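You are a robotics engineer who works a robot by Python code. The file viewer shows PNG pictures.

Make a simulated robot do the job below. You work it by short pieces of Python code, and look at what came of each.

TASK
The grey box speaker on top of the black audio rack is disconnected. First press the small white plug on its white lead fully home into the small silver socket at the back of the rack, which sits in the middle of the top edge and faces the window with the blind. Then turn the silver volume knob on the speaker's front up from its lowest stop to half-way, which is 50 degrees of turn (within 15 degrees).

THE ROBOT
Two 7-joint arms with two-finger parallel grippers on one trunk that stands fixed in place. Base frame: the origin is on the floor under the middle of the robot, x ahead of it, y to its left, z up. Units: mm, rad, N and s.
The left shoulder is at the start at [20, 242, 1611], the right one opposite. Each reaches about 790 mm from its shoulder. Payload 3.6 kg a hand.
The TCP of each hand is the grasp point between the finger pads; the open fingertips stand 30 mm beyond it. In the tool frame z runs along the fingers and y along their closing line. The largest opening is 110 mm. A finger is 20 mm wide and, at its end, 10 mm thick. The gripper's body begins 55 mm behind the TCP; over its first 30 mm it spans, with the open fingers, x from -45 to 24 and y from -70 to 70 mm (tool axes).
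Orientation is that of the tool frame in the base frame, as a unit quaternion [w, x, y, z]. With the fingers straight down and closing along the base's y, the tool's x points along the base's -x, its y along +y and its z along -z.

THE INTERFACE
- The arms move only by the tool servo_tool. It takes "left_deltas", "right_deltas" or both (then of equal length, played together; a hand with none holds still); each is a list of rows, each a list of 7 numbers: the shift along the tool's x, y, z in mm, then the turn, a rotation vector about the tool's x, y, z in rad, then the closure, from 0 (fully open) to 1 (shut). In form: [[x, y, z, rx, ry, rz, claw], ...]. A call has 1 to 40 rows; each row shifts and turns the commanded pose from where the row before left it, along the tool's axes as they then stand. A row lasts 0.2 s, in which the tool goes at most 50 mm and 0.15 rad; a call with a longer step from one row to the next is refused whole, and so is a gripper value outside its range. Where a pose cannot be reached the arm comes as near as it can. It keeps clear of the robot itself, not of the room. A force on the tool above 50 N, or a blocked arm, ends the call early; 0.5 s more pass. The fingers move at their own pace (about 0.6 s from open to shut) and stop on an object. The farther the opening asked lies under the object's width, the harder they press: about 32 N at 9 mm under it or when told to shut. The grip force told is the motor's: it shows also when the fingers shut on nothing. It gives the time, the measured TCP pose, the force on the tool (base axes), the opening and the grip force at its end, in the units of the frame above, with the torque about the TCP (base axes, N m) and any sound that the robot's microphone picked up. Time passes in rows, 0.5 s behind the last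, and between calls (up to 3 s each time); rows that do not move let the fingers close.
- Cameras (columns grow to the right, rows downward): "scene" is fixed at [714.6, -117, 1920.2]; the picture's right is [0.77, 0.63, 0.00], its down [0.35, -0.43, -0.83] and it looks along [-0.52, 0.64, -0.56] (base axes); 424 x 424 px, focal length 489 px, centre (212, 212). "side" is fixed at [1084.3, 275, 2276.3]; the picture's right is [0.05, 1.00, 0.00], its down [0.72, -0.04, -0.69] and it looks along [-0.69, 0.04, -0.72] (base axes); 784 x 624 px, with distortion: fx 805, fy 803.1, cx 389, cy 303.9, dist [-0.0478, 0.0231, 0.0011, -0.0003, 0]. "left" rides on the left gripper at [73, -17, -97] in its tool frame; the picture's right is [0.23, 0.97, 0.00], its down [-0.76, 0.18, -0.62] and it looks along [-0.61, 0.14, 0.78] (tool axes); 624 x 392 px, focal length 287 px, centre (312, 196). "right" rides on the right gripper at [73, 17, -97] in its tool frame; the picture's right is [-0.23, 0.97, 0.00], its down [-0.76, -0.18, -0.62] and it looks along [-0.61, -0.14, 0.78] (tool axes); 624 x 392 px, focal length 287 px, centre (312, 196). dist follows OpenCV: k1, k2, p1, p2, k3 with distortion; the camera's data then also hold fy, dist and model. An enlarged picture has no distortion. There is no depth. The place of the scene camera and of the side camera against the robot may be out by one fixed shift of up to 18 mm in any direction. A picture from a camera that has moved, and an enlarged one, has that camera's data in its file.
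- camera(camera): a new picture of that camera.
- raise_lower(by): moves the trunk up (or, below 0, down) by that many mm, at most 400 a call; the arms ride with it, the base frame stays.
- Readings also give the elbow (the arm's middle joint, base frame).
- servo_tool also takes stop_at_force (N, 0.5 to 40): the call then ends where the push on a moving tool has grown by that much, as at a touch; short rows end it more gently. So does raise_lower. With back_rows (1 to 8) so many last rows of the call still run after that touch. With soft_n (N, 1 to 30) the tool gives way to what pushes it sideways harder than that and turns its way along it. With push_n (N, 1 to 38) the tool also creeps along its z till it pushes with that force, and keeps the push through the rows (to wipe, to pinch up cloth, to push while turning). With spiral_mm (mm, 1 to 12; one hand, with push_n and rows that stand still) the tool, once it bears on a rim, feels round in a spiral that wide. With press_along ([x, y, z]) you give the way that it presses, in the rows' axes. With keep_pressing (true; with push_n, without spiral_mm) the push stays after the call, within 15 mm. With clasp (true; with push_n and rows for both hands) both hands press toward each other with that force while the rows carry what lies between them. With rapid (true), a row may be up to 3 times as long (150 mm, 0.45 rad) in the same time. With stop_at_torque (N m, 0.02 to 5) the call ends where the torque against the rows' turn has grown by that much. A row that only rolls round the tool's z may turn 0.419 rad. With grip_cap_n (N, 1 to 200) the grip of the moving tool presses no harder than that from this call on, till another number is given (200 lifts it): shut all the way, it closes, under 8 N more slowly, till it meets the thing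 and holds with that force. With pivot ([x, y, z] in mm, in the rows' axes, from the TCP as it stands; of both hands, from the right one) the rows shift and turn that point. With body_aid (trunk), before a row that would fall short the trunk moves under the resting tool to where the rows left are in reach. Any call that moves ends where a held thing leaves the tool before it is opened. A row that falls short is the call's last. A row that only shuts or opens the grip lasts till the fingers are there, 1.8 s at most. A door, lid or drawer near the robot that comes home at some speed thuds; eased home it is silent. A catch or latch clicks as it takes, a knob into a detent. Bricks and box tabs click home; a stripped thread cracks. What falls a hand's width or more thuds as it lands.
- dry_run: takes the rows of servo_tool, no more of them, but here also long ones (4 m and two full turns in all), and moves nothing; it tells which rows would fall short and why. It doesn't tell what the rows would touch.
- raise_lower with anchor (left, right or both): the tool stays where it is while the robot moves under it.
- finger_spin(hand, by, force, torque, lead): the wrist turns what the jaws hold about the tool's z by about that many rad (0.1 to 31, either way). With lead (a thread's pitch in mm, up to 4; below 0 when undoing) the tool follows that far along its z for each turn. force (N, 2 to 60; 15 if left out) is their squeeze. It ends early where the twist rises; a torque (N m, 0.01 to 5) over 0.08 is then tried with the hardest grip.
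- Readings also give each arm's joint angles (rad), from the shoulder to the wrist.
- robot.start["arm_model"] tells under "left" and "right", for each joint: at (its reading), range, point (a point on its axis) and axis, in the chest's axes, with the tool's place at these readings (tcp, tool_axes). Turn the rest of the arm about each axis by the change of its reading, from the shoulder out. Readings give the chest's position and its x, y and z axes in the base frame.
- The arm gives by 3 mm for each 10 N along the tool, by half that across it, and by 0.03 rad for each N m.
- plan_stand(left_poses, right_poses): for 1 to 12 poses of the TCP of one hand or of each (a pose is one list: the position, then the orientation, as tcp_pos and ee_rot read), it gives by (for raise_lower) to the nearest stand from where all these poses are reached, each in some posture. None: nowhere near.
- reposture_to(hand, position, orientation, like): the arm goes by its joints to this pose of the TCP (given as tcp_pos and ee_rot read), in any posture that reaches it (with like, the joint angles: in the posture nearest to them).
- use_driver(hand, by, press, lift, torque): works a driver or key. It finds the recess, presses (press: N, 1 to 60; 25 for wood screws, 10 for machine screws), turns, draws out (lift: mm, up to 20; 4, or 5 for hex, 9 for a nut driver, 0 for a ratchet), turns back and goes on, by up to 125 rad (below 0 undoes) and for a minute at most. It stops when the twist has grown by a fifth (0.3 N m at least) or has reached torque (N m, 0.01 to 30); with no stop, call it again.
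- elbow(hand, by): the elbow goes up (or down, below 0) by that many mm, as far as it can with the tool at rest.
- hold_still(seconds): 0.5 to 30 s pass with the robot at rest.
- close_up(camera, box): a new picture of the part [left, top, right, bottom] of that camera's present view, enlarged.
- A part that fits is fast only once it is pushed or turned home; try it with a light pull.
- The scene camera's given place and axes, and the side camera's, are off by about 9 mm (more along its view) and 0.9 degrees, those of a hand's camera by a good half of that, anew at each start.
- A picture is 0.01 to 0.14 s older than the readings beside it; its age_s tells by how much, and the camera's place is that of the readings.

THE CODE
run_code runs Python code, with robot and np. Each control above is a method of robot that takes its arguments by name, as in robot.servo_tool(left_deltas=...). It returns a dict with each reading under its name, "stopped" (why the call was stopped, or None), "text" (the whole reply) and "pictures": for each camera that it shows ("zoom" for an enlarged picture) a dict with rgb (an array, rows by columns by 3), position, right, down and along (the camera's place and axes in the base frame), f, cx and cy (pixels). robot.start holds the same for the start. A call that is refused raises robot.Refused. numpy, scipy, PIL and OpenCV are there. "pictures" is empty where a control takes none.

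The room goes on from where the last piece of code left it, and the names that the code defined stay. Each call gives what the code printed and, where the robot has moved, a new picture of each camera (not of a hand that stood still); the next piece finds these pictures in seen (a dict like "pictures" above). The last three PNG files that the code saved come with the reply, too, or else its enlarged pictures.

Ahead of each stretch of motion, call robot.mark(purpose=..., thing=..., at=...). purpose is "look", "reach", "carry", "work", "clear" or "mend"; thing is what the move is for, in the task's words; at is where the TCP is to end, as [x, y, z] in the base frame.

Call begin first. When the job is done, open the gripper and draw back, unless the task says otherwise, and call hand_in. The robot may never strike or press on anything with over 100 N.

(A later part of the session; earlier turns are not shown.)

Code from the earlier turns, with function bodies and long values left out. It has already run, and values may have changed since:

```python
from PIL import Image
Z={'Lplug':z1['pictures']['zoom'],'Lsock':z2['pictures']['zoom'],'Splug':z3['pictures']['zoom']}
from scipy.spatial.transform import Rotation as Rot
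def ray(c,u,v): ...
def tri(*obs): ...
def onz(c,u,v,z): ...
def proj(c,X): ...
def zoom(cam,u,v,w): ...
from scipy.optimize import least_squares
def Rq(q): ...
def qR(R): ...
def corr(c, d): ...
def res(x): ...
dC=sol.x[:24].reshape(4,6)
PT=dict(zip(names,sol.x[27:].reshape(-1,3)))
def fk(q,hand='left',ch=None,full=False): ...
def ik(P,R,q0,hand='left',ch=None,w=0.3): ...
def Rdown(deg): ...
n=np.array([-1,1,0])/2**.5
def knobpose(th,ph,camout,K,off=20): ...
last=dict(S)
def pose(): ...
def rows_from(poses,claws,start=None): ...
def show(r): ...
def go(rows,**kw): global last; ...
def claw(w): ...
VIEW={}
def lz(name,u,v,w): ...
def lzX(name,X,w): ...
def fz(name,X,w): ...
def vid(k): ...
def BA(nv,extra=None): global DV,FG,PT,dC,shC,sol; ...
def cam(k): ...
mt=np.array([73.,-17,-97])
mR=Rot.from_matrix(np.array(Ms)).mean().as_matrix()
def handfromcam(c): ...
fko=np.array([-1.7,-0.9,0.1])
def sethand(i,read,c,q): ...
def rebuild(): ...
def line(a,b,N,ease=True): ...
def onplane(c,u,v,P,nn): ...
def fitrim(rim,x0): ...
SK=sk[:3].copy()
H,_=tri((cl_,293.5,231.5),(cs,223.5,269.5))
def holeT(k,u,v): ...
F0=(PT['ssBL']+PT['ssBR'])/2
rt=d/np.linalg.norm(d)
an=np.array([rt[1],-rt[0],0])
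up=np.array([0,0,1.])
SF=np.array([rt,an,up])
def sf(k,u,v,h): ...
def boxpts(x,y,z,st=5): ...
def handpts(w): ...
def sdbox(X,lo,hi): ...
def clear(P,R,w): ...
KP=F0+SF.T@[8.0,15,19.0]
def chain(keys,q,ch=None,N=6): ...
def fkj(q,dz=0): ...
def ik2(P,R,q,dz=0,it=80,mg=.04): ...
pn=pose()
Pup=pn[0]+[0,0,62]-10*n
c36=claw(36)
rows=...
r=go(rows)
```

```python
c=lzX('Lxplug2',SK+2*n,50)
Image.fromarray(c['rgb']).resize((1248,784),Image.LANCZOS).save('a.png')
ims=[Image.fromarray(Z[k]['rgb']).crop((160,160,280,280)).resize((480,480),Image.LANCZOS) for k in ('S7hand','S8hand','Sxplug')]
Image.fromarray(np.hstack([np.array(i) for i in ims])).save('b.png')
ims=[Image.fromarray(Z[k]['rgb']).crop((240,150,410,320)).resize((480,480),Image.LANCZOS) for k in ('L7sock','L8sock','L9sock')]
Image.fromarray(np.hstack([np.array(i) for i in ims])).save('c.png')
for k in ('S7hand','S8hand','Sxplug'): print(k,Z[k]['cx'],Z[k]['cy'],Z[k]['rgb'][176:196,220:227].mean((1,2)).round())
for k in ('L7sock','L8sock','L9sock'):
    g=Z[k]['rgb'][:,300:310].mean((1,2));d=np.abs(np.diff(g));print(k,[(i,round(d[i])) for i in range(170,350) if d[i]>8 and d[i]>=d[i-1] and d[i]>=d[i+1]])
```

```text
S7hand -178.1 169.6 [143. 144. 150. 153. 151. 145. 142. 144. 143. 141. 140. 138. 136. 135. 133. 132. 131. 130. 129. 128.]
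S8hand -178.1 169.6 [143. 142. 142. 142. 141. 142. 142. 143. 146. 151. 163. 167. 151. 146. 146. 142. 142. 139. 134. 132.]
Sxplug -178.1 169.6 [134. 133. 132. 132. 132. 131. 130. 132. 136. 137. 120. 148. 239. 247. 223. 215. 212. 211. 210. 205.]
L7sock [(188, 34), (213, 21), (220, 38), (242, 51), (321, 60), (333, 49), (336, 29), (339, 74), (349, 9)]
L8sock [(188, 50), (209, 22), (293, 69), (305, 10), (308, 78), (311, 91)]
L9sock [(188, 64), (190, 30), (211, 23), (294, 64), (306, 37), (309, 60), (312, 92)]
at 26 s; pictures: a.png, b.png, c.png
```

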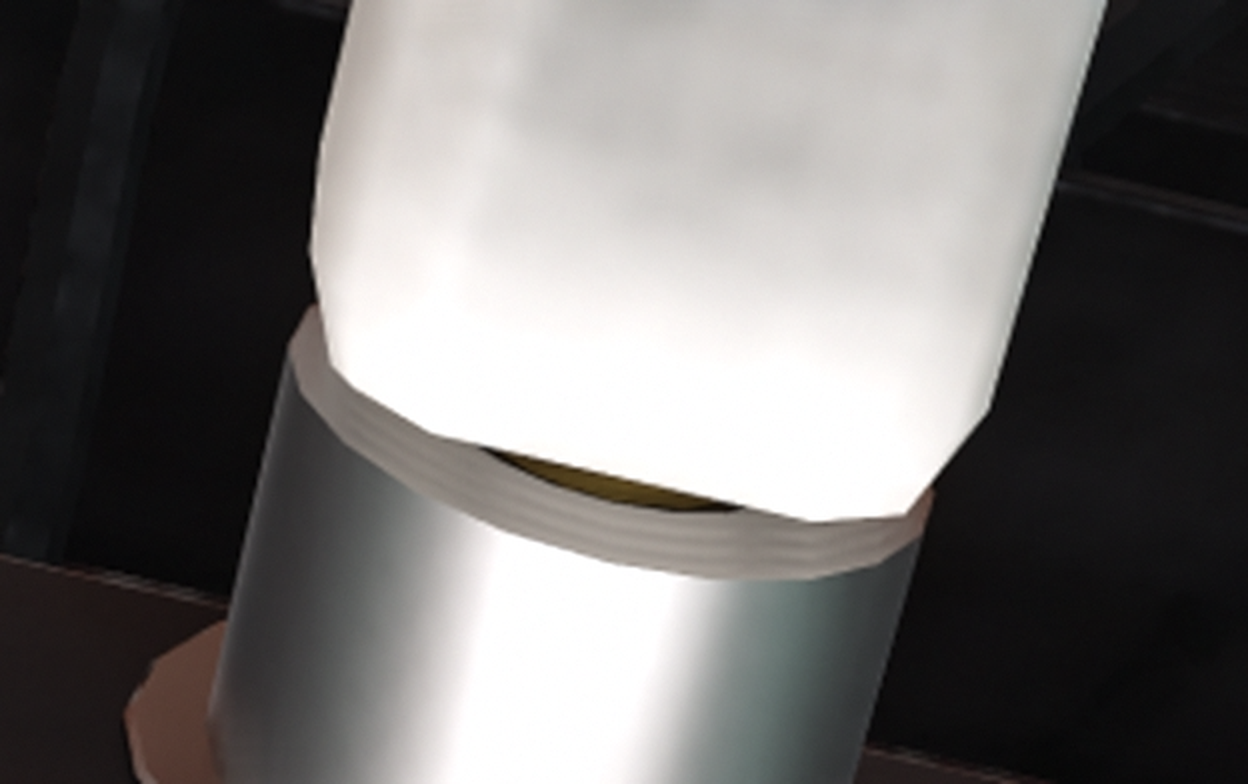

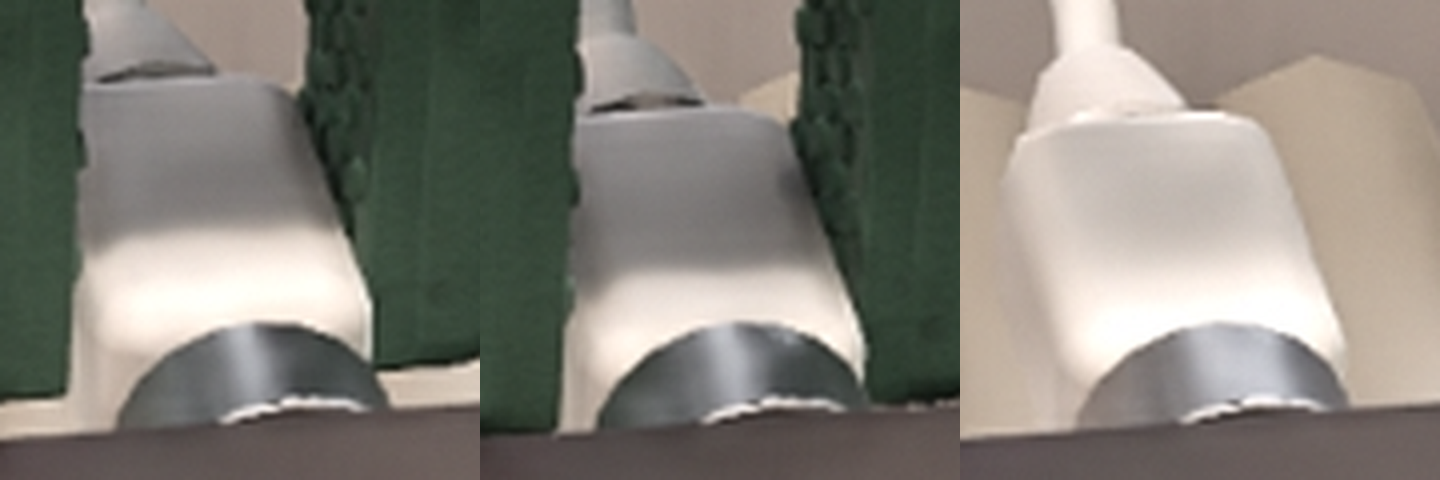

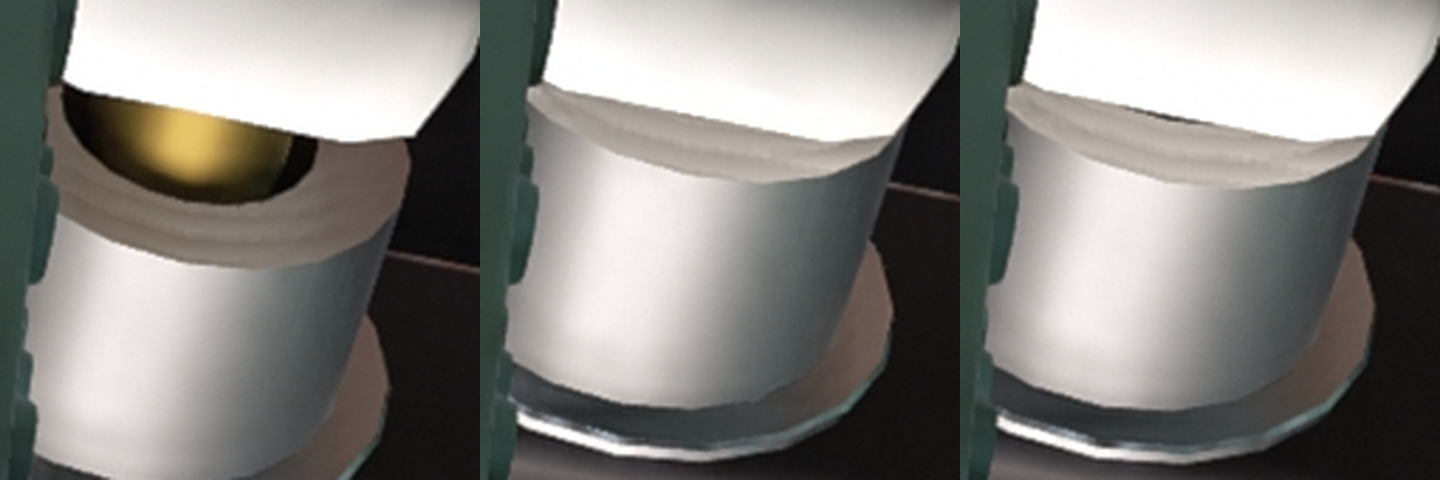

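```python
KA=F0+SF.T@[8.0,0,19.0]   # knob axis at the face
def kpose(ph,th=47,back=0,rad=-1.0,h=5.0,K=None):
    K=KA if K is None else K
    _,R=knobpose(th,ph,0,K,0)
    u=np.cos(np.radians(ph))*up+np.sin(np.radians(ph))*rt
    return K+an*h+u*rad-R@[10,0,30+back],R
for th in (45,47,50):
  for ph in (-46,-43,-40,-20,7): print(th,ph,clear(*kpose(ph,th),23 if ph<-30 else 16),round(np.linalg.norm(kpose(ph,th,190)[0]-[20.9,242.3,1611.6])))
print([clear(*kpose(-44,47,b),23) for b in (10,20,40)])
pa=pose();pb=kpose(-44,47,42)
ctrl=np.array([pa[0],[290,480,1475],[340,290,1490],pb[0]-pb[1][:,2]*70+[-25,0,0],pb[0]])
from math import comb
def bez(c,s):
    k=len(c)-1;return sum(comb(k,i)*s**i*(1-s)**(k-i)*c[i] for i in range(k+1))
N=16;rv=Rot.from_matrix(pa[1].T@pb[1]).as_rotvec();print(np.linalg.norm(rv))
ps=[]
for i in range(1,N+1):
    s=i/N;s2=.5*s+.5*s*s*(3-2*s);a=np.clip((s-.1)/.88,0,1);a=a*a*(3-2*a)
    ps.append((bez(ctrl,s2),pa[1]@Rot.from_rotvec(rv*a).as_matrix()))
    print(ps[-1][0],clear(*ps[-1],30))
rows=rows_from(ps,[claw(25)]*N);print(np.linalg.norm(np.array(rows)[:,:3],axis=1).max(),np.linalg.norm(np.array(rows)[:,3:6],axis=1).max())
ext=[kpose(ph) for ph in (-44,-30,-15,0,3,6,8,10,12)]
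print(robot.dry_run(left_deltas=rows_from(ps+ext,[claw(25)]*(N+len(ext))))['text'])
```

```text
45 -46 {'spk': (5.0, 'fing'), 'top': (3.2, 'fing'), 'conn': (4.1, 'fing'), 'lead': (2.4, 'fing')} 508
45 -43 {'spk': (5.0, 'fing'), 'top': (3.5, 'fing'), 'conn': (3.1, 'fing'), 'lead': (2.8, 'fing')} 512
45 -40 {'spk': (5.0, 'fing'), 'top': (3.8, 'fing'), 'conn': (2.8, 'fing'), 'lead': (3.3, 'fing')} 515
45 -20 {'spk': (5.0, 'fing'), 'top': (9.2, 'fing'), 'conn': (7.0, 'fing'), 'lead': (12.1, 'fing')} 548
45 7 {'spk': (5.0, 'fing'), 'top': (12.6, 'fing'), 'conn': (15.0, 'fing'), 'lead': (18.6, 'fing')} 607
47 -46 {'spk': (5.0, 'fing'), 'top': (3.5, 'fing'), 'conn': (3.3, 'fing'), 'lead': (1.6, 'fing')} 501
47 -43 {'spk': (5.0, 'fing'), 'top': (3.8, 'fing'), 'conn': (2.3, 'fing'), 'lead': (2.2, 'fing')} 505
47 -40 {'spk': (5.0, 'fing'), 'top': (4.2, 'fing'), 'conn': (2.1, 'fing'), 'lead': (3.0, 'fing')} 509
47 -20 {'spk': (5.0, 'fing'), 'top': (9.6, 'fing'), 'conn': (7.0, 'fing'), 'lead': (12.1, 'fing')} 543
47 7 {'spk': (5.0, 'fing'), 'top': (13.1, 'fing'), 'conn': (15.0, 'fing'), 'lead': (18.6, 'fing')} 605
50 -46 {'spk': (5.0, 'fing'), 'top': (4.1, 'fing'), 'conn': (2.2, 'fing'), 'lead': (0.9, 'fing')} 491
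50 -43 {'spk': (5.0, 'fing'), 'top': (4.4, 'fing'), 'conn': (1.4, 'fing'), 'lead': (1.4, 'fing')} 495
50 -40 {'spk': (5.0, 'fing'), 'top': (4.8, 'fing'), 'conn': (1.1, 'fing'), 'lead': (2.5, 'fing')} 499
50 -20 {'spk': (5.0, 'fing'), 'top': (10.4, 'fing'), 'conn': (7.2, 'fing'), 'lead': (12.1, 'fing')} 536
50 7 {'spk': (5.0, 'fing'), 'top': (13.8, 'fing'), 'conn': (15.0, 'fing'), 'lead': (18.6, 'fing')} 602
[{'spk': (11.8, 'fing'), 'top': (9.0, 'fing'), 'conn': (6.7, 'fing'), 'lead': (2.1, 'fing')}, {'spk': (13.6, 'fing'), 'top': (14.3, 'fing'), 'conn': (6.8, 'fing'), 'lead': (5.9, 'fing')}, {'spk': (21.0, 'fing'), 'top': (24.8, 'fing'), 'conn': (12.3, 'fing'), 'lead': (8.0, 'fing')}]
1.0191462531965536
[ 265.205  565.699 1441.895] {'spk': (84.1, 'box'), 'top': (50.7, 'fing'), 'conn': (232.1, 'box'), 'lead': (127.6, 'fing')}
[ 271.596  544.215 1448.321] {'spk': (71.3, 'box'), 'top': (57.0, 'fing'), 'conn': (219.4, 'box'), 'lead': (112.0, 'fing')}
[ 280.296  517.356 1455.018] {'spk': (54.2, 'body'), 'top': (63.1, 'fing'), 'conn': (204.4, 'box'), 'lead': (95.0, 'fing')}
[ 291.825  486.437 1461.308] {'spk': (31.4, 'body'), 'top': (68.1, 'fing'), 'conn': (181.4, 'fing'), 'lead': (80.0, 'fing')}
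[ 306.664  453.507 1466.548] {'spk': (33.7, 'body'), 'top': (71.7, 'fing'), 'conn': (157.9, 'fing'), 'lead': (74.0, 'fing')}
[ 325.08   421.082 1470.187] {'spk': (39.1, 'body'), 'top': (73.6, 'fing'), 'conn': (135.6, 'fing'), 'lead': (77.5, 'fing')}
[ 346.971  391.745 1471.829] {'spk': (40.4, 'body'), 'top': (73.5, 'fing'), 'conn': (116.0, 'fing'), 'lead': (81.6, 'fing')}
[ 371.754  367.722 1471.271] {'spk': (39.8, 'body'), 'top': (71.5, 'fing'), 'conn': (99.8, 'fing'), 'lead': (83.9, 'fing')}
[ 398.36   350.528 1468.529] {'spk': (41.6, 'fing'), 'top': (67.8, 'fing'), 'conn': (86.8, 'fing'), 'lead': (82.2, 'fing')}
[ 425.323  340.753 1463.832] {'spk': (31.9, 'fing'), 'top': (62.5, 'fing'), 'conn': (73.2, 'fing'), 'lead': (74.5, 'fing')}
[ 450.981  338.028 1457.592] {'spk': (29.5, 'fing'), 'top': (56.1, 'fing'), 'conn': (63.0, 'fing'), 'lead': (60.8, 'fing')}
[ 473.745  341.162 1450.352] {'spk': (29.3, 'fing'), 'top': (49.1, 'fing'), 'conn': (54.7, 'fing'), 'lead': (45.9, 'fing')}
[ 492.385  348.41  1442.722] {'spk': (29.9, 'fing'), 'top': (41.9, 'fing'), 'conn': (42.4, 'fing'), 'lead': (31.1, 'fing')}
[ 506.261  357.814 1435.316] {'spk': (29.6, 'fing'), 'top': (35.0, 'fing'), 'conn': (29.2, 'fing'), 'lead': (20.6, 'fing')}
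[ 515.447  367.512 1428.693] {'spk': (26.4, 'fing'), 'top': (28.7, 'fing'), 'conn': (18.9, 'fing'), 'lead': (11.4, 'fing')}
[ 520.681  375.967 1423.327] {'spk': (22.1, 'fing'), 'top': (23.4, 'fing'), 'conn': (13.6, 'fing'), 'lead': (5.7, 'fing')}
37.46666611341728 0.1083483251492063
left hand would fall short: row 24, 25 (row 24: the arm is stretched; short by 3.0 mm and 0.052 rad; no clear posture reaches the last pose from here; it does with the tool turned by [0.14, -0.367, -0.349] rad about the base axes; with body_aid the robot looks for a place from which the rows are in reach)
at 26 s; pictures: scene, side
```

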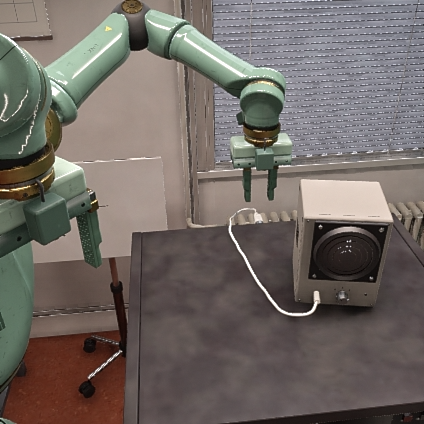

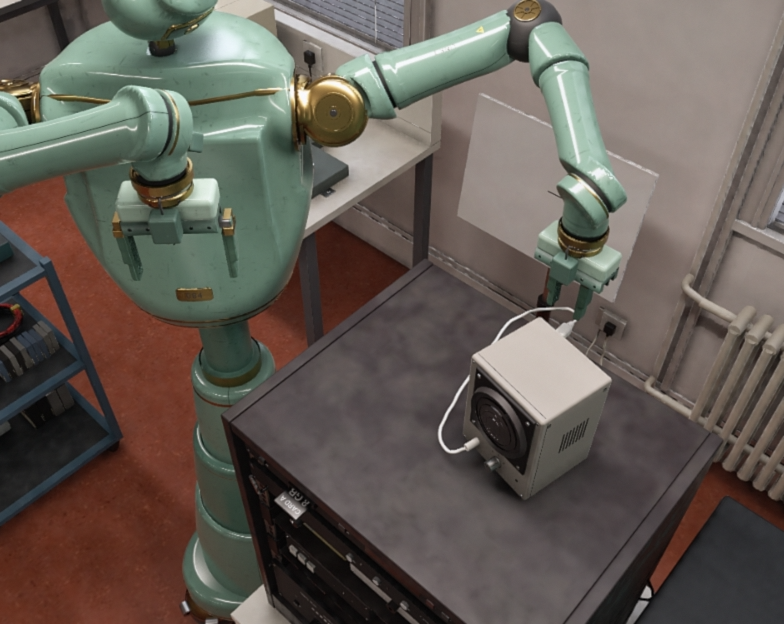

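```python
PH0=-46
pb=kpose(PH0,47,42,0);pb=(pb[0]+an*6+up*3,pb[1])
ctrl=np.array([pa[0],[265,475,1480],[325,270,1495],pb[0]-pb[1][:,2]*75+[-25,0,0],pb[0]])
N=17;rv=Rot.from_matrix(pa[1].T@pb[1]).as_rotvec()
ps=[]
for i in range(1,N+1):
    s=i/N;s2=.5*s+.5*s*s*(3-2*s);a=np.clip((s-.1)/.88,0,1);a=a*a*(3-2*a)
    ps.append((bez(ctrl,s2),pa[1]@Rot.from_rotvec(rv*a).as_matrix()))
print([clear(*x,30)['spk'][0] for x in ps])
rows=rows_from(ps,[claw(24)]*N)
ext=[kpose(ph,47,0,0) for ph in (PH0,-30,-15,0,4)]
t=robot.dry_run(left_deltas=rows_from(ps+ext,[claw(24)]*(N+len(ext))))['text'];print(t)
if 'every row' in t:
    robot.mark(purpose='reach',thing='silver volume knob',at=[float(a) for a in ext[0][0]])
    r=go(rows[:13]);print(ps[12][0])
    lzX('Laknob',PT['knob'],150)
```

```text
[87.4, 78.8, 64.8, 46.7, 47.1, 54.7, 58.4, 57.1, 59.9, 52.4, 42.2, 40.5, 37.6, 37.3, 36.2, 32.6, 28.2]
every row is in reach
clock: 30.8
left_tcp_pos: [480.5, 332.5, 1453.4]
left_ee_rot: [-0.106, 0.303, 0.852, 0.413]
left_force: [-0.9, 0.3, -0.1]
left_ft_torque: [0.02, 0.0, -0.01]
left_width: 23.8
left_finger_force: 0.1
left_joint angles: [1.906, 0.55, -2.18, 1.644, -2.702, 2.321, 2.595]
left_elbow: [288.1, 387.1, 1688.5]
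left joints allow a turn about the tool's z of: [5.76, -0.524]
trunk travel left (down, up): [-724.0, 39.0]
chest position: [0.8, 0.2, 1612.3]
[ 476.774  332.616 1452.055]
at 31 s; pictures: scene, left, side, 153_zoom.png
```

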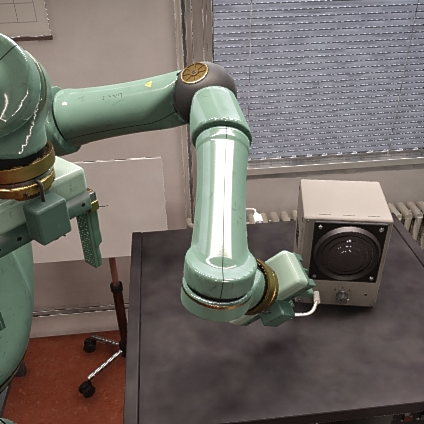

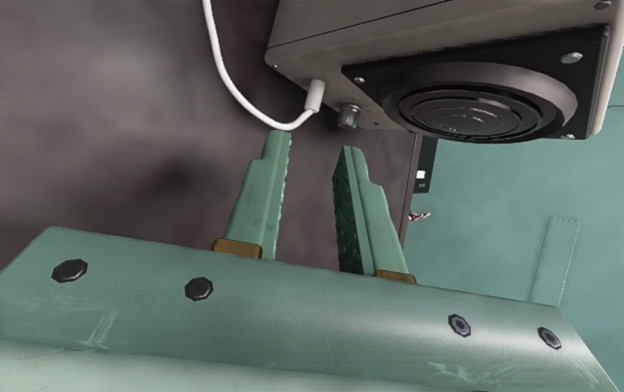

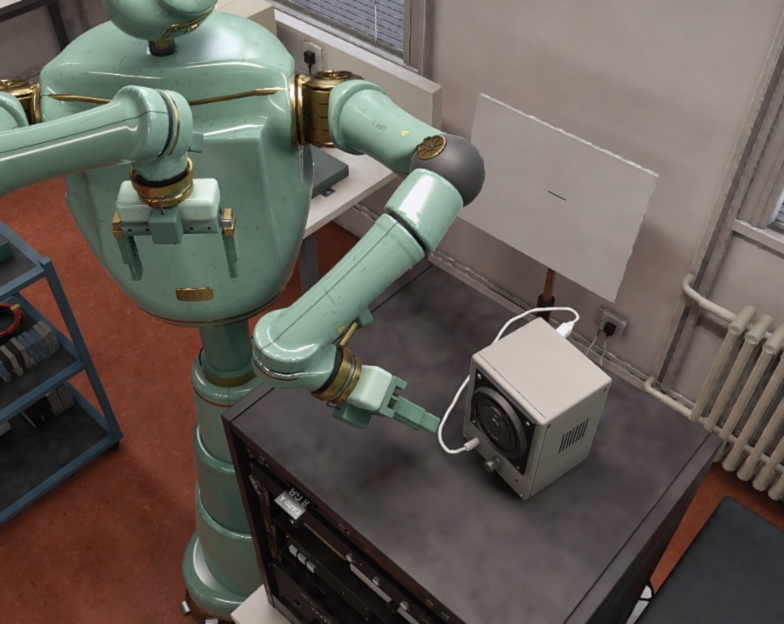

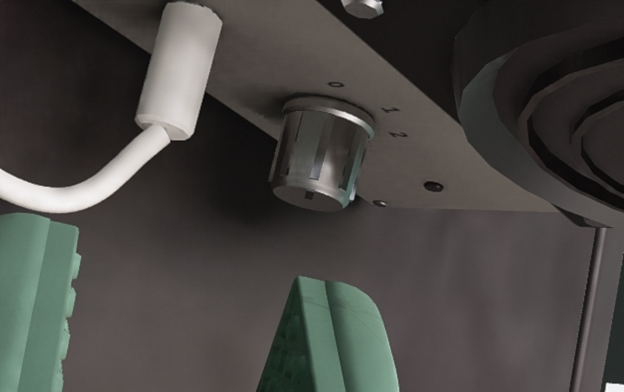

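```python
def curhand(k):
    h=handfromcam(Z[k]);rd=pose();f=fk(np.array(last['left_joint angles']),ch=np.array(last['chest position']))
    print('read',rd[0],'cam',h[0],'fk',f[0]-fko)
    hp=((rd[0]+h[0])/2,Rot.from_matrix(np.array([rd[1],h[1]])).mean().as_matrix())
    VIEW[k]=hp
    return hp
def lcam(c,hp):
    c=dict(c);c['position']=hp[0]+hp[1]@mt;c['right'],c['down'],c['along']=(hp[1]@mR).T;return corr(c,dC[2])
ha=curhand('Laknob');ca=lcam(Z['Laknob'],ha);caf=lcam(seen['left'],ha)
print(1000*Rot.from_matrix(ha[1]@ps[12][1].T).as_rotvec())
for k,uv in (('knob',(309,199)),('led',(433,186)),('ssBR',(380,203)),('sBL',(362,8))):
    p_,d_=ray(ca,*uv);X=p_+d_*((PT[k]-p_)@d_);print(k,proj(ca,PT[k]),uv,SF@(X-PT[k]))
for k,uv in (('ssBL',(275,66)),('sTL',(571,58)),('ssTL',(602,5)),('sTR',(569,137))):
    p_,d_=ray(caf,*uv);X=p_+d_*((PT[k]-p_)@d_);print(k,proj(caf,PT[k]),uv,SF@(X-PT[k]))
sl=np.array([(310,111),(300,120),(292,126),(285,127),(275,124),(260,116),(243,102),(229,84),(220,64),(213,35),(206,0)],float)
sl=np.vstack([np.linspace(sl[i],sl[i+1],15) for i in range(len(sl)-1)])
LL=[]
for uv in [(232,388),(200,399),(165,409),(130,397),(105,360),(97,315),(110,265)]:
    c_=sorted((tri((caf,*s),(cam('D9w'),*uv)) for s in sl),key=lambda t:t[1][0]+(0 if 1361<t[0][2]<1393 else 9))[0];print(SF@(c_[0]-F0),c_[1]);LL.append(SF@(c_[0]-F0))
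# finger outline in tool frame
for uv in [(271,131),(262,159),(252,160),(228,225),(358,149),(369,181),(382,187),(402,255)]:
    print(uv,ha[1].T@(onplane(caf,*uv,ha[0]+ha[1][:,0]*9,ha[1][:,0])-ha[0]))
```

```text
read [ 480.5  332.5 1453.4] cam [ 480.9    332.32  1452.876] fk [ 482.179  333.062 1454.123]
[-0.067 -1.064  3.518]
knob [314.521 200.968] (309, 199) [-0.718 -0.098 -0.835]
led [440.182 189.009] (433, 186) [-0.962 -0.27  -1.29 ]
ssBR [386.895 207.039] (380, 203) [-1.15  -0.503 -1.341]
sBL [373.995  12.172] (362, 8) [-1.149 -0.142 -1.311]
ssBL [276.771  67.482] (275, 66) [-1.222 -0.443 -0.609]
sTL [576.939  59.366] (571, 58) [-0.448 -0.504 -1.704]
ssTL [609.349   5.982] (602, 5) [-0.43  -0.465 -1.681]
sTR [571.662 138.454] (569, 137) [-0.313 -0.702 -1.303]
[-32.858  19.936  16.165] [0.3, 0.3]
[-36.304  27.048  13.474] [0.0, 0.0]
[-41.006  34.294   9.517] [0.0, 0.0]
[-54.314  34.372  -1.284] [0.0, 0.0]
[-62.384  36.781   7.741] [0.0, 0.0]
[-82.374  23.127  -7.282] [0.1, 0.1]
[-93.588   9.954  -8.396] [0.1, 0.1]
(271, 131) [  9.    -21.838  29.355]
(262, 159) [  9.    -22.265   4.116]
(252, 160) [  9.    -25.807   1.953]
(228, 225) [  9.    -26.351 -34.097]
(358, 149) [ 9.    20.551 30.65 ]
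(369, 181) [ 9.    22.136  4.235]
(382, 187) [ 9.    27.379  1.756]
(402, 255) [  9.     27.11  -34.037]
at 31 s; pictures: none, as the robot has not moved
```

```python
leadS=np.array([[-32.9,20,16.2],[-36.3,27,13.5],[-41,34.3,9.5],[-50,37,3],[-62,35,-3],[-82,23,-7.3],[-93.6,10,-8.4],[-118,-37,-9]])
leadS=np.vstack([np.linspace(leadS[i],leadS[i+1],8) for i in range(len(leadS)-1)])
_hp=handpts
def handpts(w):
    o=_hp(w);o['fing']=np.vstack([boxpts((-10,10),(w/2,w/2+10),(3,30),2),boxpts((-10,10),(-w/2-10,-w/2),(3,30),2),boxpts((-10,10),(w/2,w/2+15),(-55,3),3),boxpts((-10,10),(-w/2-15,-w/2),(-55,3),3)]);return o
KA=F0+SF.T@[7.3,-0.2,18.1]
pg=kpose(PH0,47,0,0.5)
pb=(pg[0]-pg[1][:,2]*17+an*8,pg[1])
ctrl=np.array([ha[0],ps[14][0],pb[0]-pg[1][:,2]*20+an*10,pb[0]])
ps2=[(bez(ctrl,s),x[1]) for s,x in zip([.15,.38,.62,.82,.95,1],line(ha,pb,4)+[pb]*2)]
for x in ps2+line(pb,pg,3): print(clear(*x,24))
rows=rows_from(ps2,[claw(24)]*6,ha)
ext=[kpose(ph,47,0,0.5) for ph in (PH0,-30,-15,0,4,6,8,10)]
t=robot.dry_run(left_deltas=rows_from(ps2+ext,[claw(24)]*14,ha))['text'];print(t)
r=go(rows);print(pb[0])
lzX('Lbknob',PT['knob'],170)
hb=curhand('Lbknob');cb=lcam(Z['Lbknob'],hb)
for k in ('knob','led','ssBR','sBL'): print(k,proj(cb,PT[k]))
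fz('Dbk',PT['knob'],130)
```

```text
{'spk': (37.2, 'fing'), 'top': (47.5, 'fing'), 'conn': (50.3, 'fing'), 'lead': (44.7, 'fing')}
{'spk': (35.2, 'fing'), 'top': (37.0, 'fing'), 'conn': (34.2, 'fing'), 'lead': (28.7, 'fing')}
{'spk': (30.9, 'fing'), 'top': (26.7, 'fing'), 'conn': (22.9, 'fing'), 'lead': (16.5, 'fing')}
{'spk': (24.9, 'fing'), 'top': (18.8, 'fing'), 'conn': (15.2, 'fing'), 'lead': (13.0, 'fing')}
{'spk': (20.4, 'fing'), 'top': (14.3, 'fing'), 'conn': (11.2, 'fing'), 'lead': (12.9, 'fing')}
{'spk': (18.7, 'fing'), 'top': (12.7, 'fing'), 'conn': (10.4, 'fing'), 'lead': (12.3, 'fing')}
{'spk': (16.9, 'fing'), 'top': (10.4, 'fing'), 'conn': (9.1, 'fing'), 'lead': (10.0, 'fing')}
{'spk': (9.9, 'fing'), 'top': (6.3, 'fing'), 'conn': (6.8, 'fing'), 'lead': (5.8, 'fing')}
{'spk': (4.8, 'fing'), 'top': (4.0, 'fing'), 'conn': (3.4, 'fing'), 'lead': (4.7, 'fing')}
every row is in reach
clock: 32.4
left_tcp_pos: [522.6, 390.8, 1410.1]
left_ee_rot: [-0.123, 0.282, 0.822, 0.478]
left_force: [0.3, -0.1, 0.3]
left_ft_torque: [0.03, 0.0, 0.01]
left_width: 23.8
left_finger_force: 0.1
left_joint angles: [1.763, 0.511, -2.257, 1.381, -2.8, 2.189, 2.585]
left_elbow: [297.6, 373.2, 1646.6]
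left joints allow a turn about the tool's z of: [5.76, -0.349]
trunk travel left (down, up): [-724.0, 39.0]
chest position: [1.5, -0.2, 1612.3]
[ 524.295  389.305 1409.661]
read [ 522.6  390.8 1410.1] cam [ 522.779  389.791 1410.35 ] fk [ 524.886  391.117 1412.557]
knob [313.945 200.957]
led [461.1   185.212]
ssBR [392.179 213.416]
sBL [ 407.528 -127.065]
at 32 s; pictures: scene, left, side, 158_zoom.png, 159_zoom.png
```

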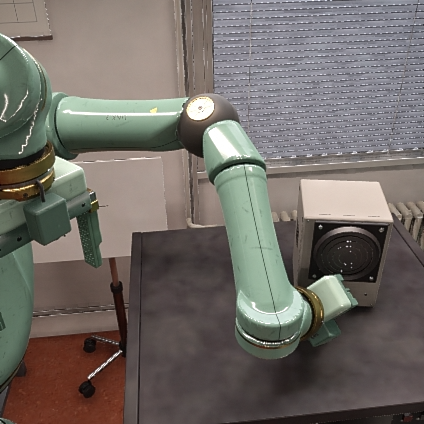

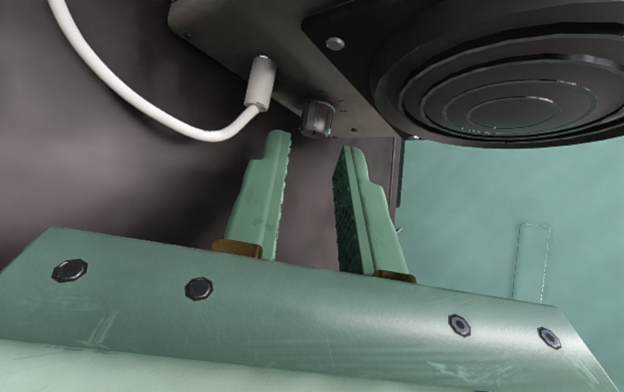

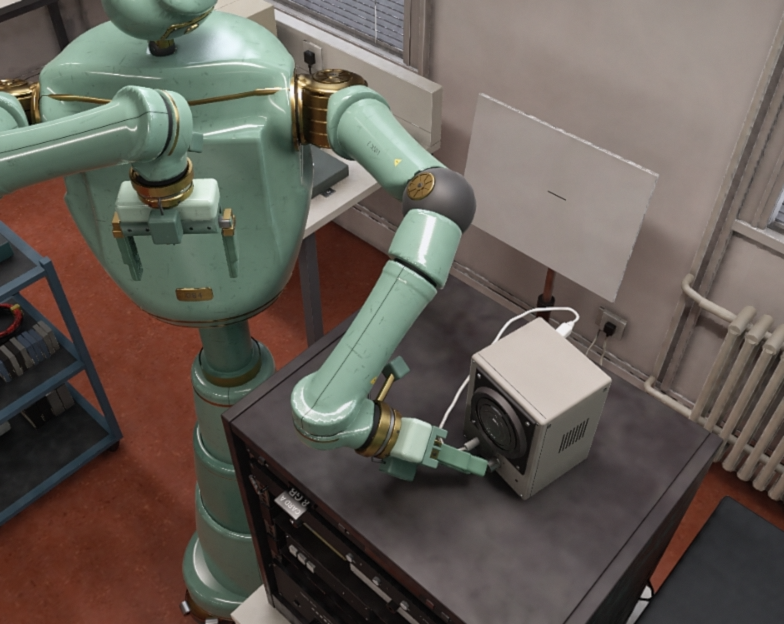

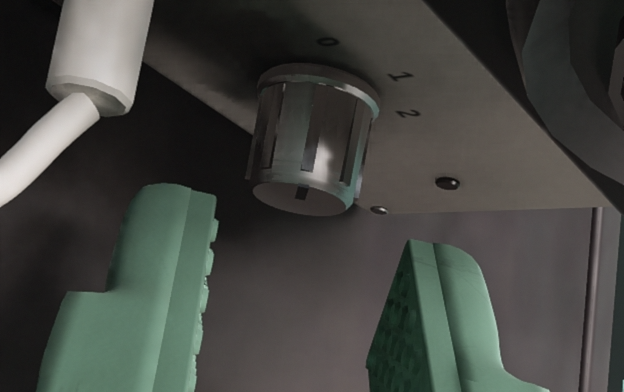

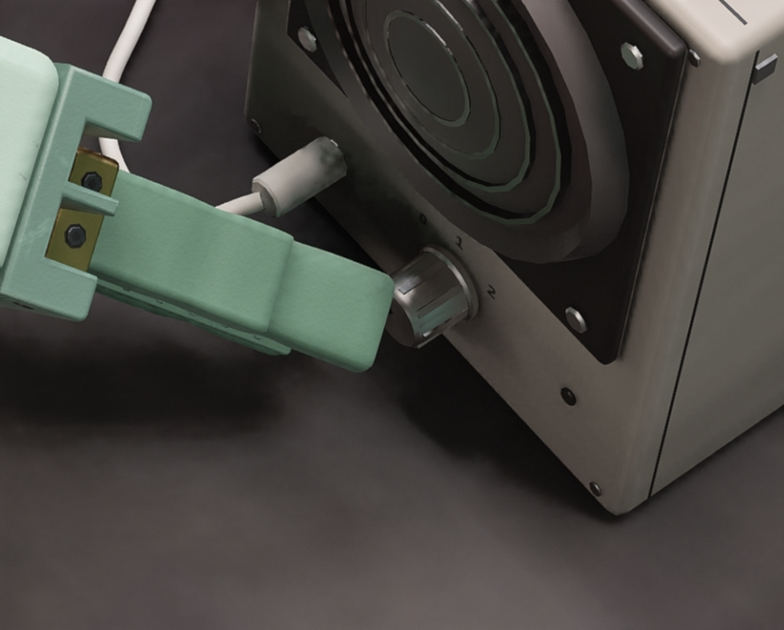

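```python
cbf=lcam(seen['left'],hb)
obs=[(cb,'knob',301,198),(cb,'led',447,183),(cb,'ssBR',379,210),(cbf,'sBL',335.5,43.5),(cbf,'ssBL',188,35)]
def fitoff(obs):
    def f(x):
        r=[]
        for c,k,u,v in obs:
            p_,d_=ray(c,u,v);r+=list(np.cross(PT[k]+x-p_,d_))
        return np.array(r)
    s=least_squares(f,np.zeros(3));print('off',SF@s.x,np.abs(s.fun).max(),.25*np.sqrt(np.diag(np.linalg.inv(s.jac.T@s.jac))));return s.x
off=fitoff(obs)
cd=cam('Dbk')
print([proj(cd,hb[0]+hb[1]@a-o) for a in ([9,20,30],[-9,20,30]) for o in (0,off)])
Kc=F0+SF.T@[7.9,0,19.0]+off;print(SF@(Kc-KA))
pg=kpose(PH0,47,0,0.5,K=Kc)
print(hb[1].T@(pg[0]-hb[0]),clear(pg[0]-off,pg[1],24))
ext=[kpose(ph,47,0,0.5,K=Kc) for ph in (PH0,-30,-15,0,4,6,8,10,12,14)]
print(robot.dry_run(left_deltas=rows_from(ext,[claw(24)]*10,hb))['text'])
if np.linalg.norm(Kc-KA)<3:
    KA=Kc
    r=go(rows_from(line(hb,pg,5),[claw(24)]*5,hb),stop_at_force=5);print(pg[0])
    lzX('Lcknob',PT['knob'],170)
    hc=curhand('Lcknob');cc=lcam(Z['Lcknob'],hc)
    for k in ('knob','led','ssBR'): print(k,proj(cc,PT[k]+off),proj(lcam(Z['Lcknob'],pg),PT[k]+off))
    fz('Dck',PT['knob'],130)
```

```text
off [-0.497 -0.541 -2.468] 0.2789569239716343 [0.213 0.367 0.312]
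[array([389.559, 286.6  ]), array([390.157, 283.022]), array([365.105, 369.928]), array([365.651, 366.523])]
[ 0.103 -0.341 -1.568]
[ 3.386 -0.758 23.098] {'spk': (5.0, 'fing'), 'top': (4.9, 'fing'), 'conn': (3.8, 'fing'), 'lead': (5.5, 'fing')}
left hand would fall short: row 9, 10 (row 9: the arm is stretched; short by 4.0 mm and 0.07 rad; no clear posture reaches the last pose from here; it does with the tool turned by [0.14, -0.367, -0.349] rad about the base axes; with body_aid the robot looks for a place from which the rows are in reach)
clock: 33.8
left_tcp_pos: [520.0, 409.8, 1400.4]
left_ee_rot: [-0.123, 0.285, 0.819, 0.482]
left_force: [-0.2, -0.3, -0.2]
left_ft_torque: [-0.04, -0.01, -0.03]
left_width: 23.8
left_finger_force: 0.0
left_joint angles: [1.742, 0.552, -2.262, 1.386, -2.82, 2.15, 2.601]
left_elbow: [294.9, 386.6, 1639.5]
left joints allow a turn about the tool's z of: [5.76, -0.349]
trunk travel left (down, up): [-724.0, 39.0]
chest position: [1.3, 0.1, 1612.3]
[ 521.092  410.961 1399.456]
read [ 520.   409.8 1400.4] cam [ 521.21   410.462 1399.458] fk [ 521.908  410.717 1401.727]
knob [296.854 194.107] [295.984 195.585]
led [458.172 157.328] [458.808 158.903]
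ssBR [384.105 178.674] [384.317 179.949]
at 34 s; pictures: scene, left, side, 164_zoom.png, 165_zoom.png
```

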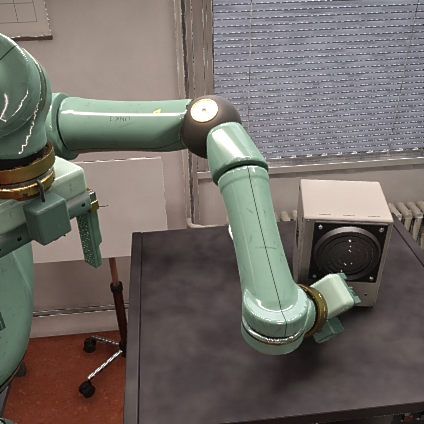

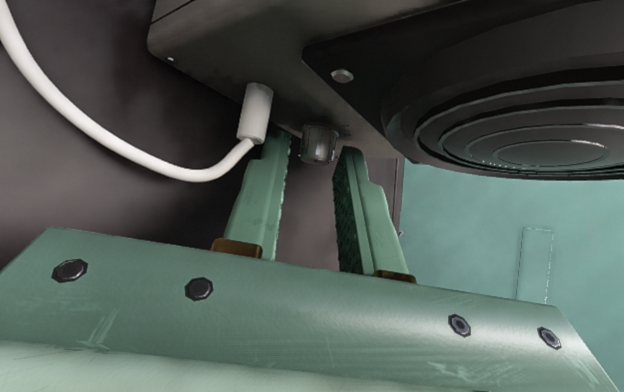

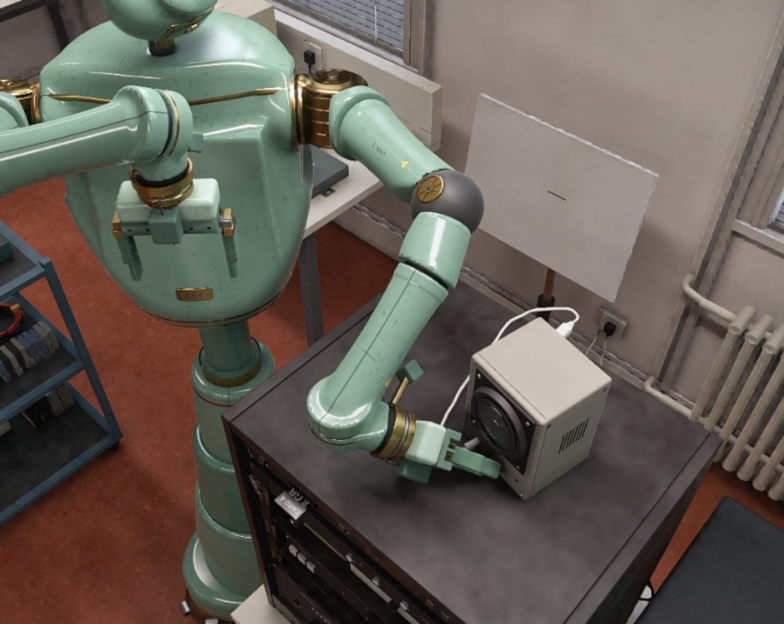

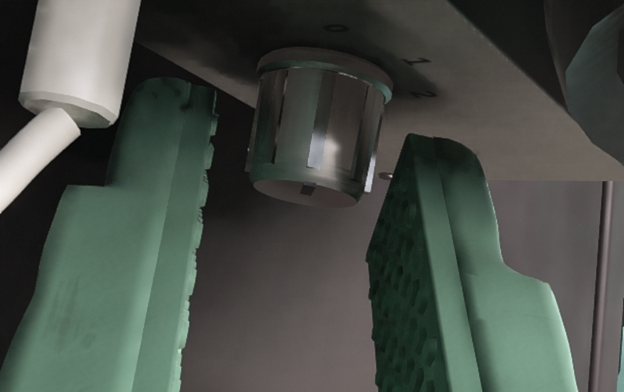

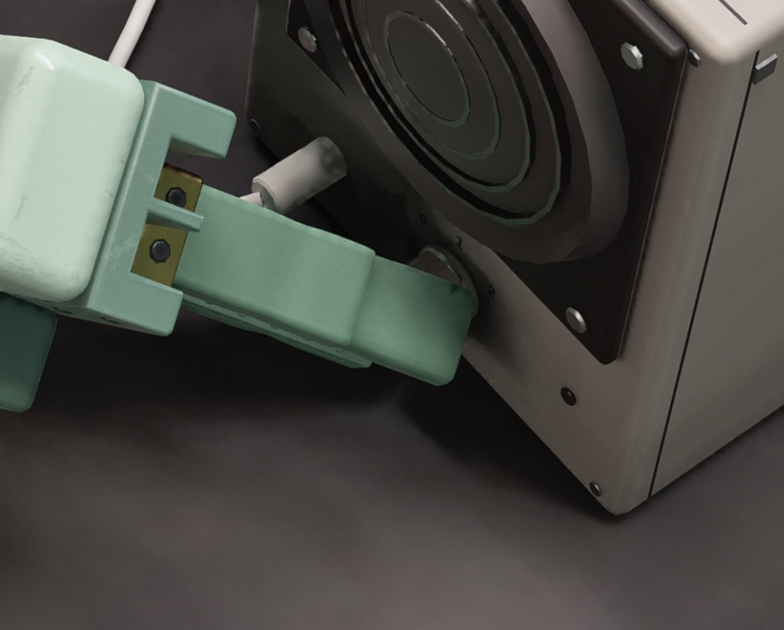

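```python
ccf=lcam(seen['left'],hc)
off=fitoff([(cc,'knob',304,193),(cc,'ssBR',386,176),(ccf,'sBL',342.5,76),(ccf,'ssBL',170,58.5)])
KA=F0+SF.T@[7.9,0,19.0]+off
pg=kpose(PH0,47,0,0.0,K=KA)
dl=hc[1].T@(pg[0]-hc[0]);print(dl,hc[1].T@(KA+12*an-hc[0]),hc[1].T@an)
assert np.linalg.norm(dl)<2.5
r=go([[float(dl[0]),float(dl[1]),float(dl[2]),0,0,0,claw(24)],[0,0,0,0,0,0,1.0],[0,0,0,0,0,0,1.0]],grip_cap_n=20)
lz('Ldknob',320,160,170)
hd=curhand('Ldknob');cdd=lcam(Z['Ldknob'],hd)
print(proj(cdd,PT['knob']+off))
```

```text
off [ 0.153 -1.248 -2.134] 0.3584962241472951 [0.23  0.342 0.326]
[-0.311  0.944  2.01 ] [ 4.549  0.862 27.24 ] [-0.731  0.004 -0.683]
clock: 34.9
left_tcp_pos: [523.1, 411.4, 1400.0]
left_ee_rot: [-0.122, 0.285, 0.819, 0.483]
left_force: [1.3, 0.9, 2.2]
left_mean force: [1.06, 0.41, 1.91]
left_ft_torque: [-0.01, -0.04, -0.02]
left_width: 15.6
left_finger_force: 19.4
left_joint angles: [1.738, 0.553, -2.26, 1.381, -2.822, 2.143, 2.601]
left_elbow: [294.9, 386.6, 1639.5]
left joints allow a turn about the tool's z of: [5.76, -0.349]
trunk travel left (down, up): [-724.0, 39.0]
chest position: [1.4, 0.7, 1611.5]
read [ 523.1  411.4 1400. ] cam [ 521.899  411.262 1398.248] fk [ 523.237  412.415 1399.957]
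[286.444 196.112]
at 35 s; pictures: scene, left, side, 168_zoom.png
```

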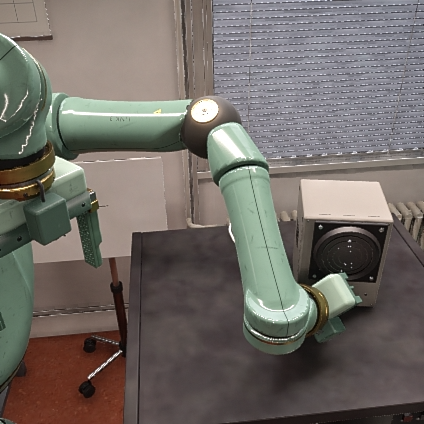

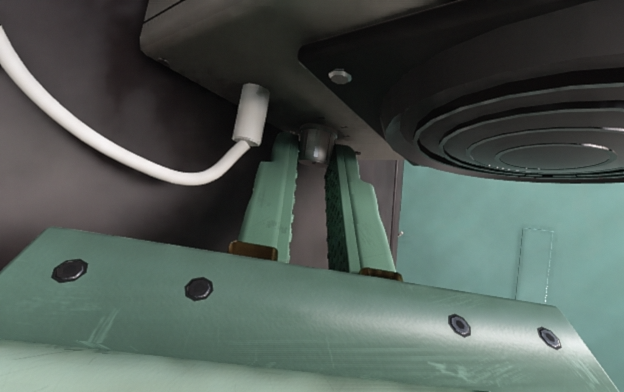

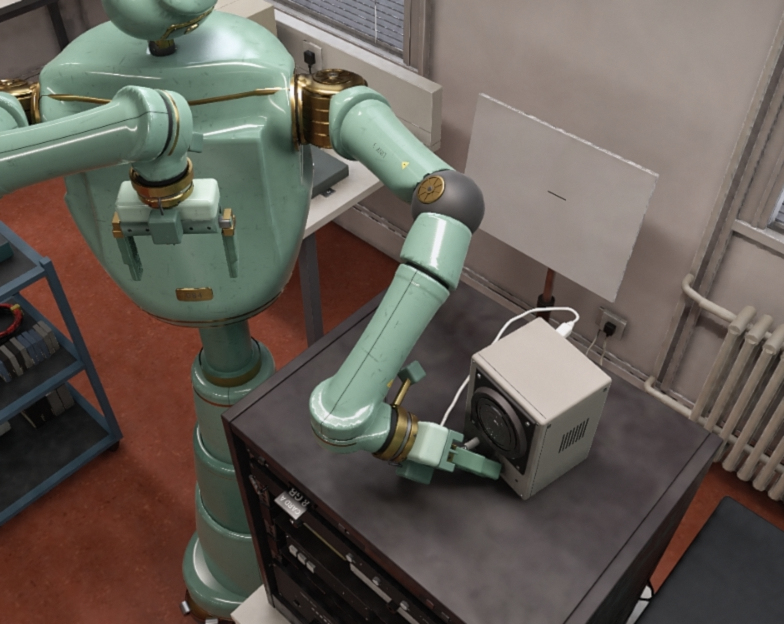

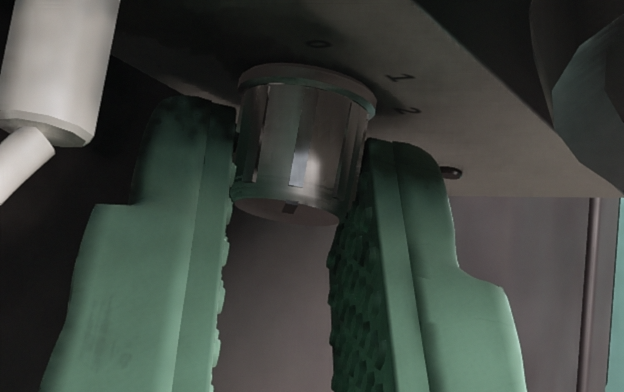

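```python
axT=-hd[1].T@an;pv=np.array([4.86,0,25.2]);print(axT)
def turnrows(degs):
    o=[]
    for a in degs:
        rv=axT*np.radians(a);sh=pv-Rot.from_rotvec(rv).apply(pv);o.append([float(x) for x in list(sh)+list(rv)+[1.0]])
    return o
degs=[1.5,3,4,4,4,4,4,4,3.5,3,3,2.5,2,1.5];print(sum(degs))
print(robot.dry_run(left_deltas=turnrows(degs+[2,2,2,2,2]))['text'])
robot.mark(purpose='work',thing='silver volume knob',at=[float(a) for a in kpose(PH0+50,47,0,0,K=KA)[0]])
r=go(turnrows(degs),stop_at_force=9)
lz('Leknob',320,160,170)
he=curhand('Leknob');ce=lcam(Z['Leknob'],he)
print('turned',np.degrees(SF@Rot.from_matrix(he[1]@hd[1].T).as_rotvec()))
fz('Dek',PT['knob'],130)
```

```text
[ 0.731 -0.006  0.682]
44.0
every row is in reach
clock: 38.1
left_tcp_pos: [530.2, 416.6, 1404.7]
left_ee_rot: [-0.313, 0.44, 0.82, 0.19]
left_force: [-1.9, 0.3, 2.3]
left_ft_torque: [0.04, 0.01, 0.01]
left_width: 15.6
left_finger_force: 19.7
left_joint angles: [1.667, 0.387, -2.241, 0.717, -2.332, 2.208, 1.616]
left_elbow: [318.0, 340.8, 1623.8]
left joints allow a turn about the tool's z of: [4.712, -1.571]
trunk travel left (down, up): [-724.0, 39.0]
chest position: [1.0, 0.2, 1611.5]
read [ 530.2  416.6 1404.7] cam [ 530.208  416.9   1403.256] fk [ 531.842  418.045 1404.882]
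turned [ -0.265 -44.031   0.142]
at 38 s; pictures: scene, left, side, 172_zoom.png, 173_zoom.png
```

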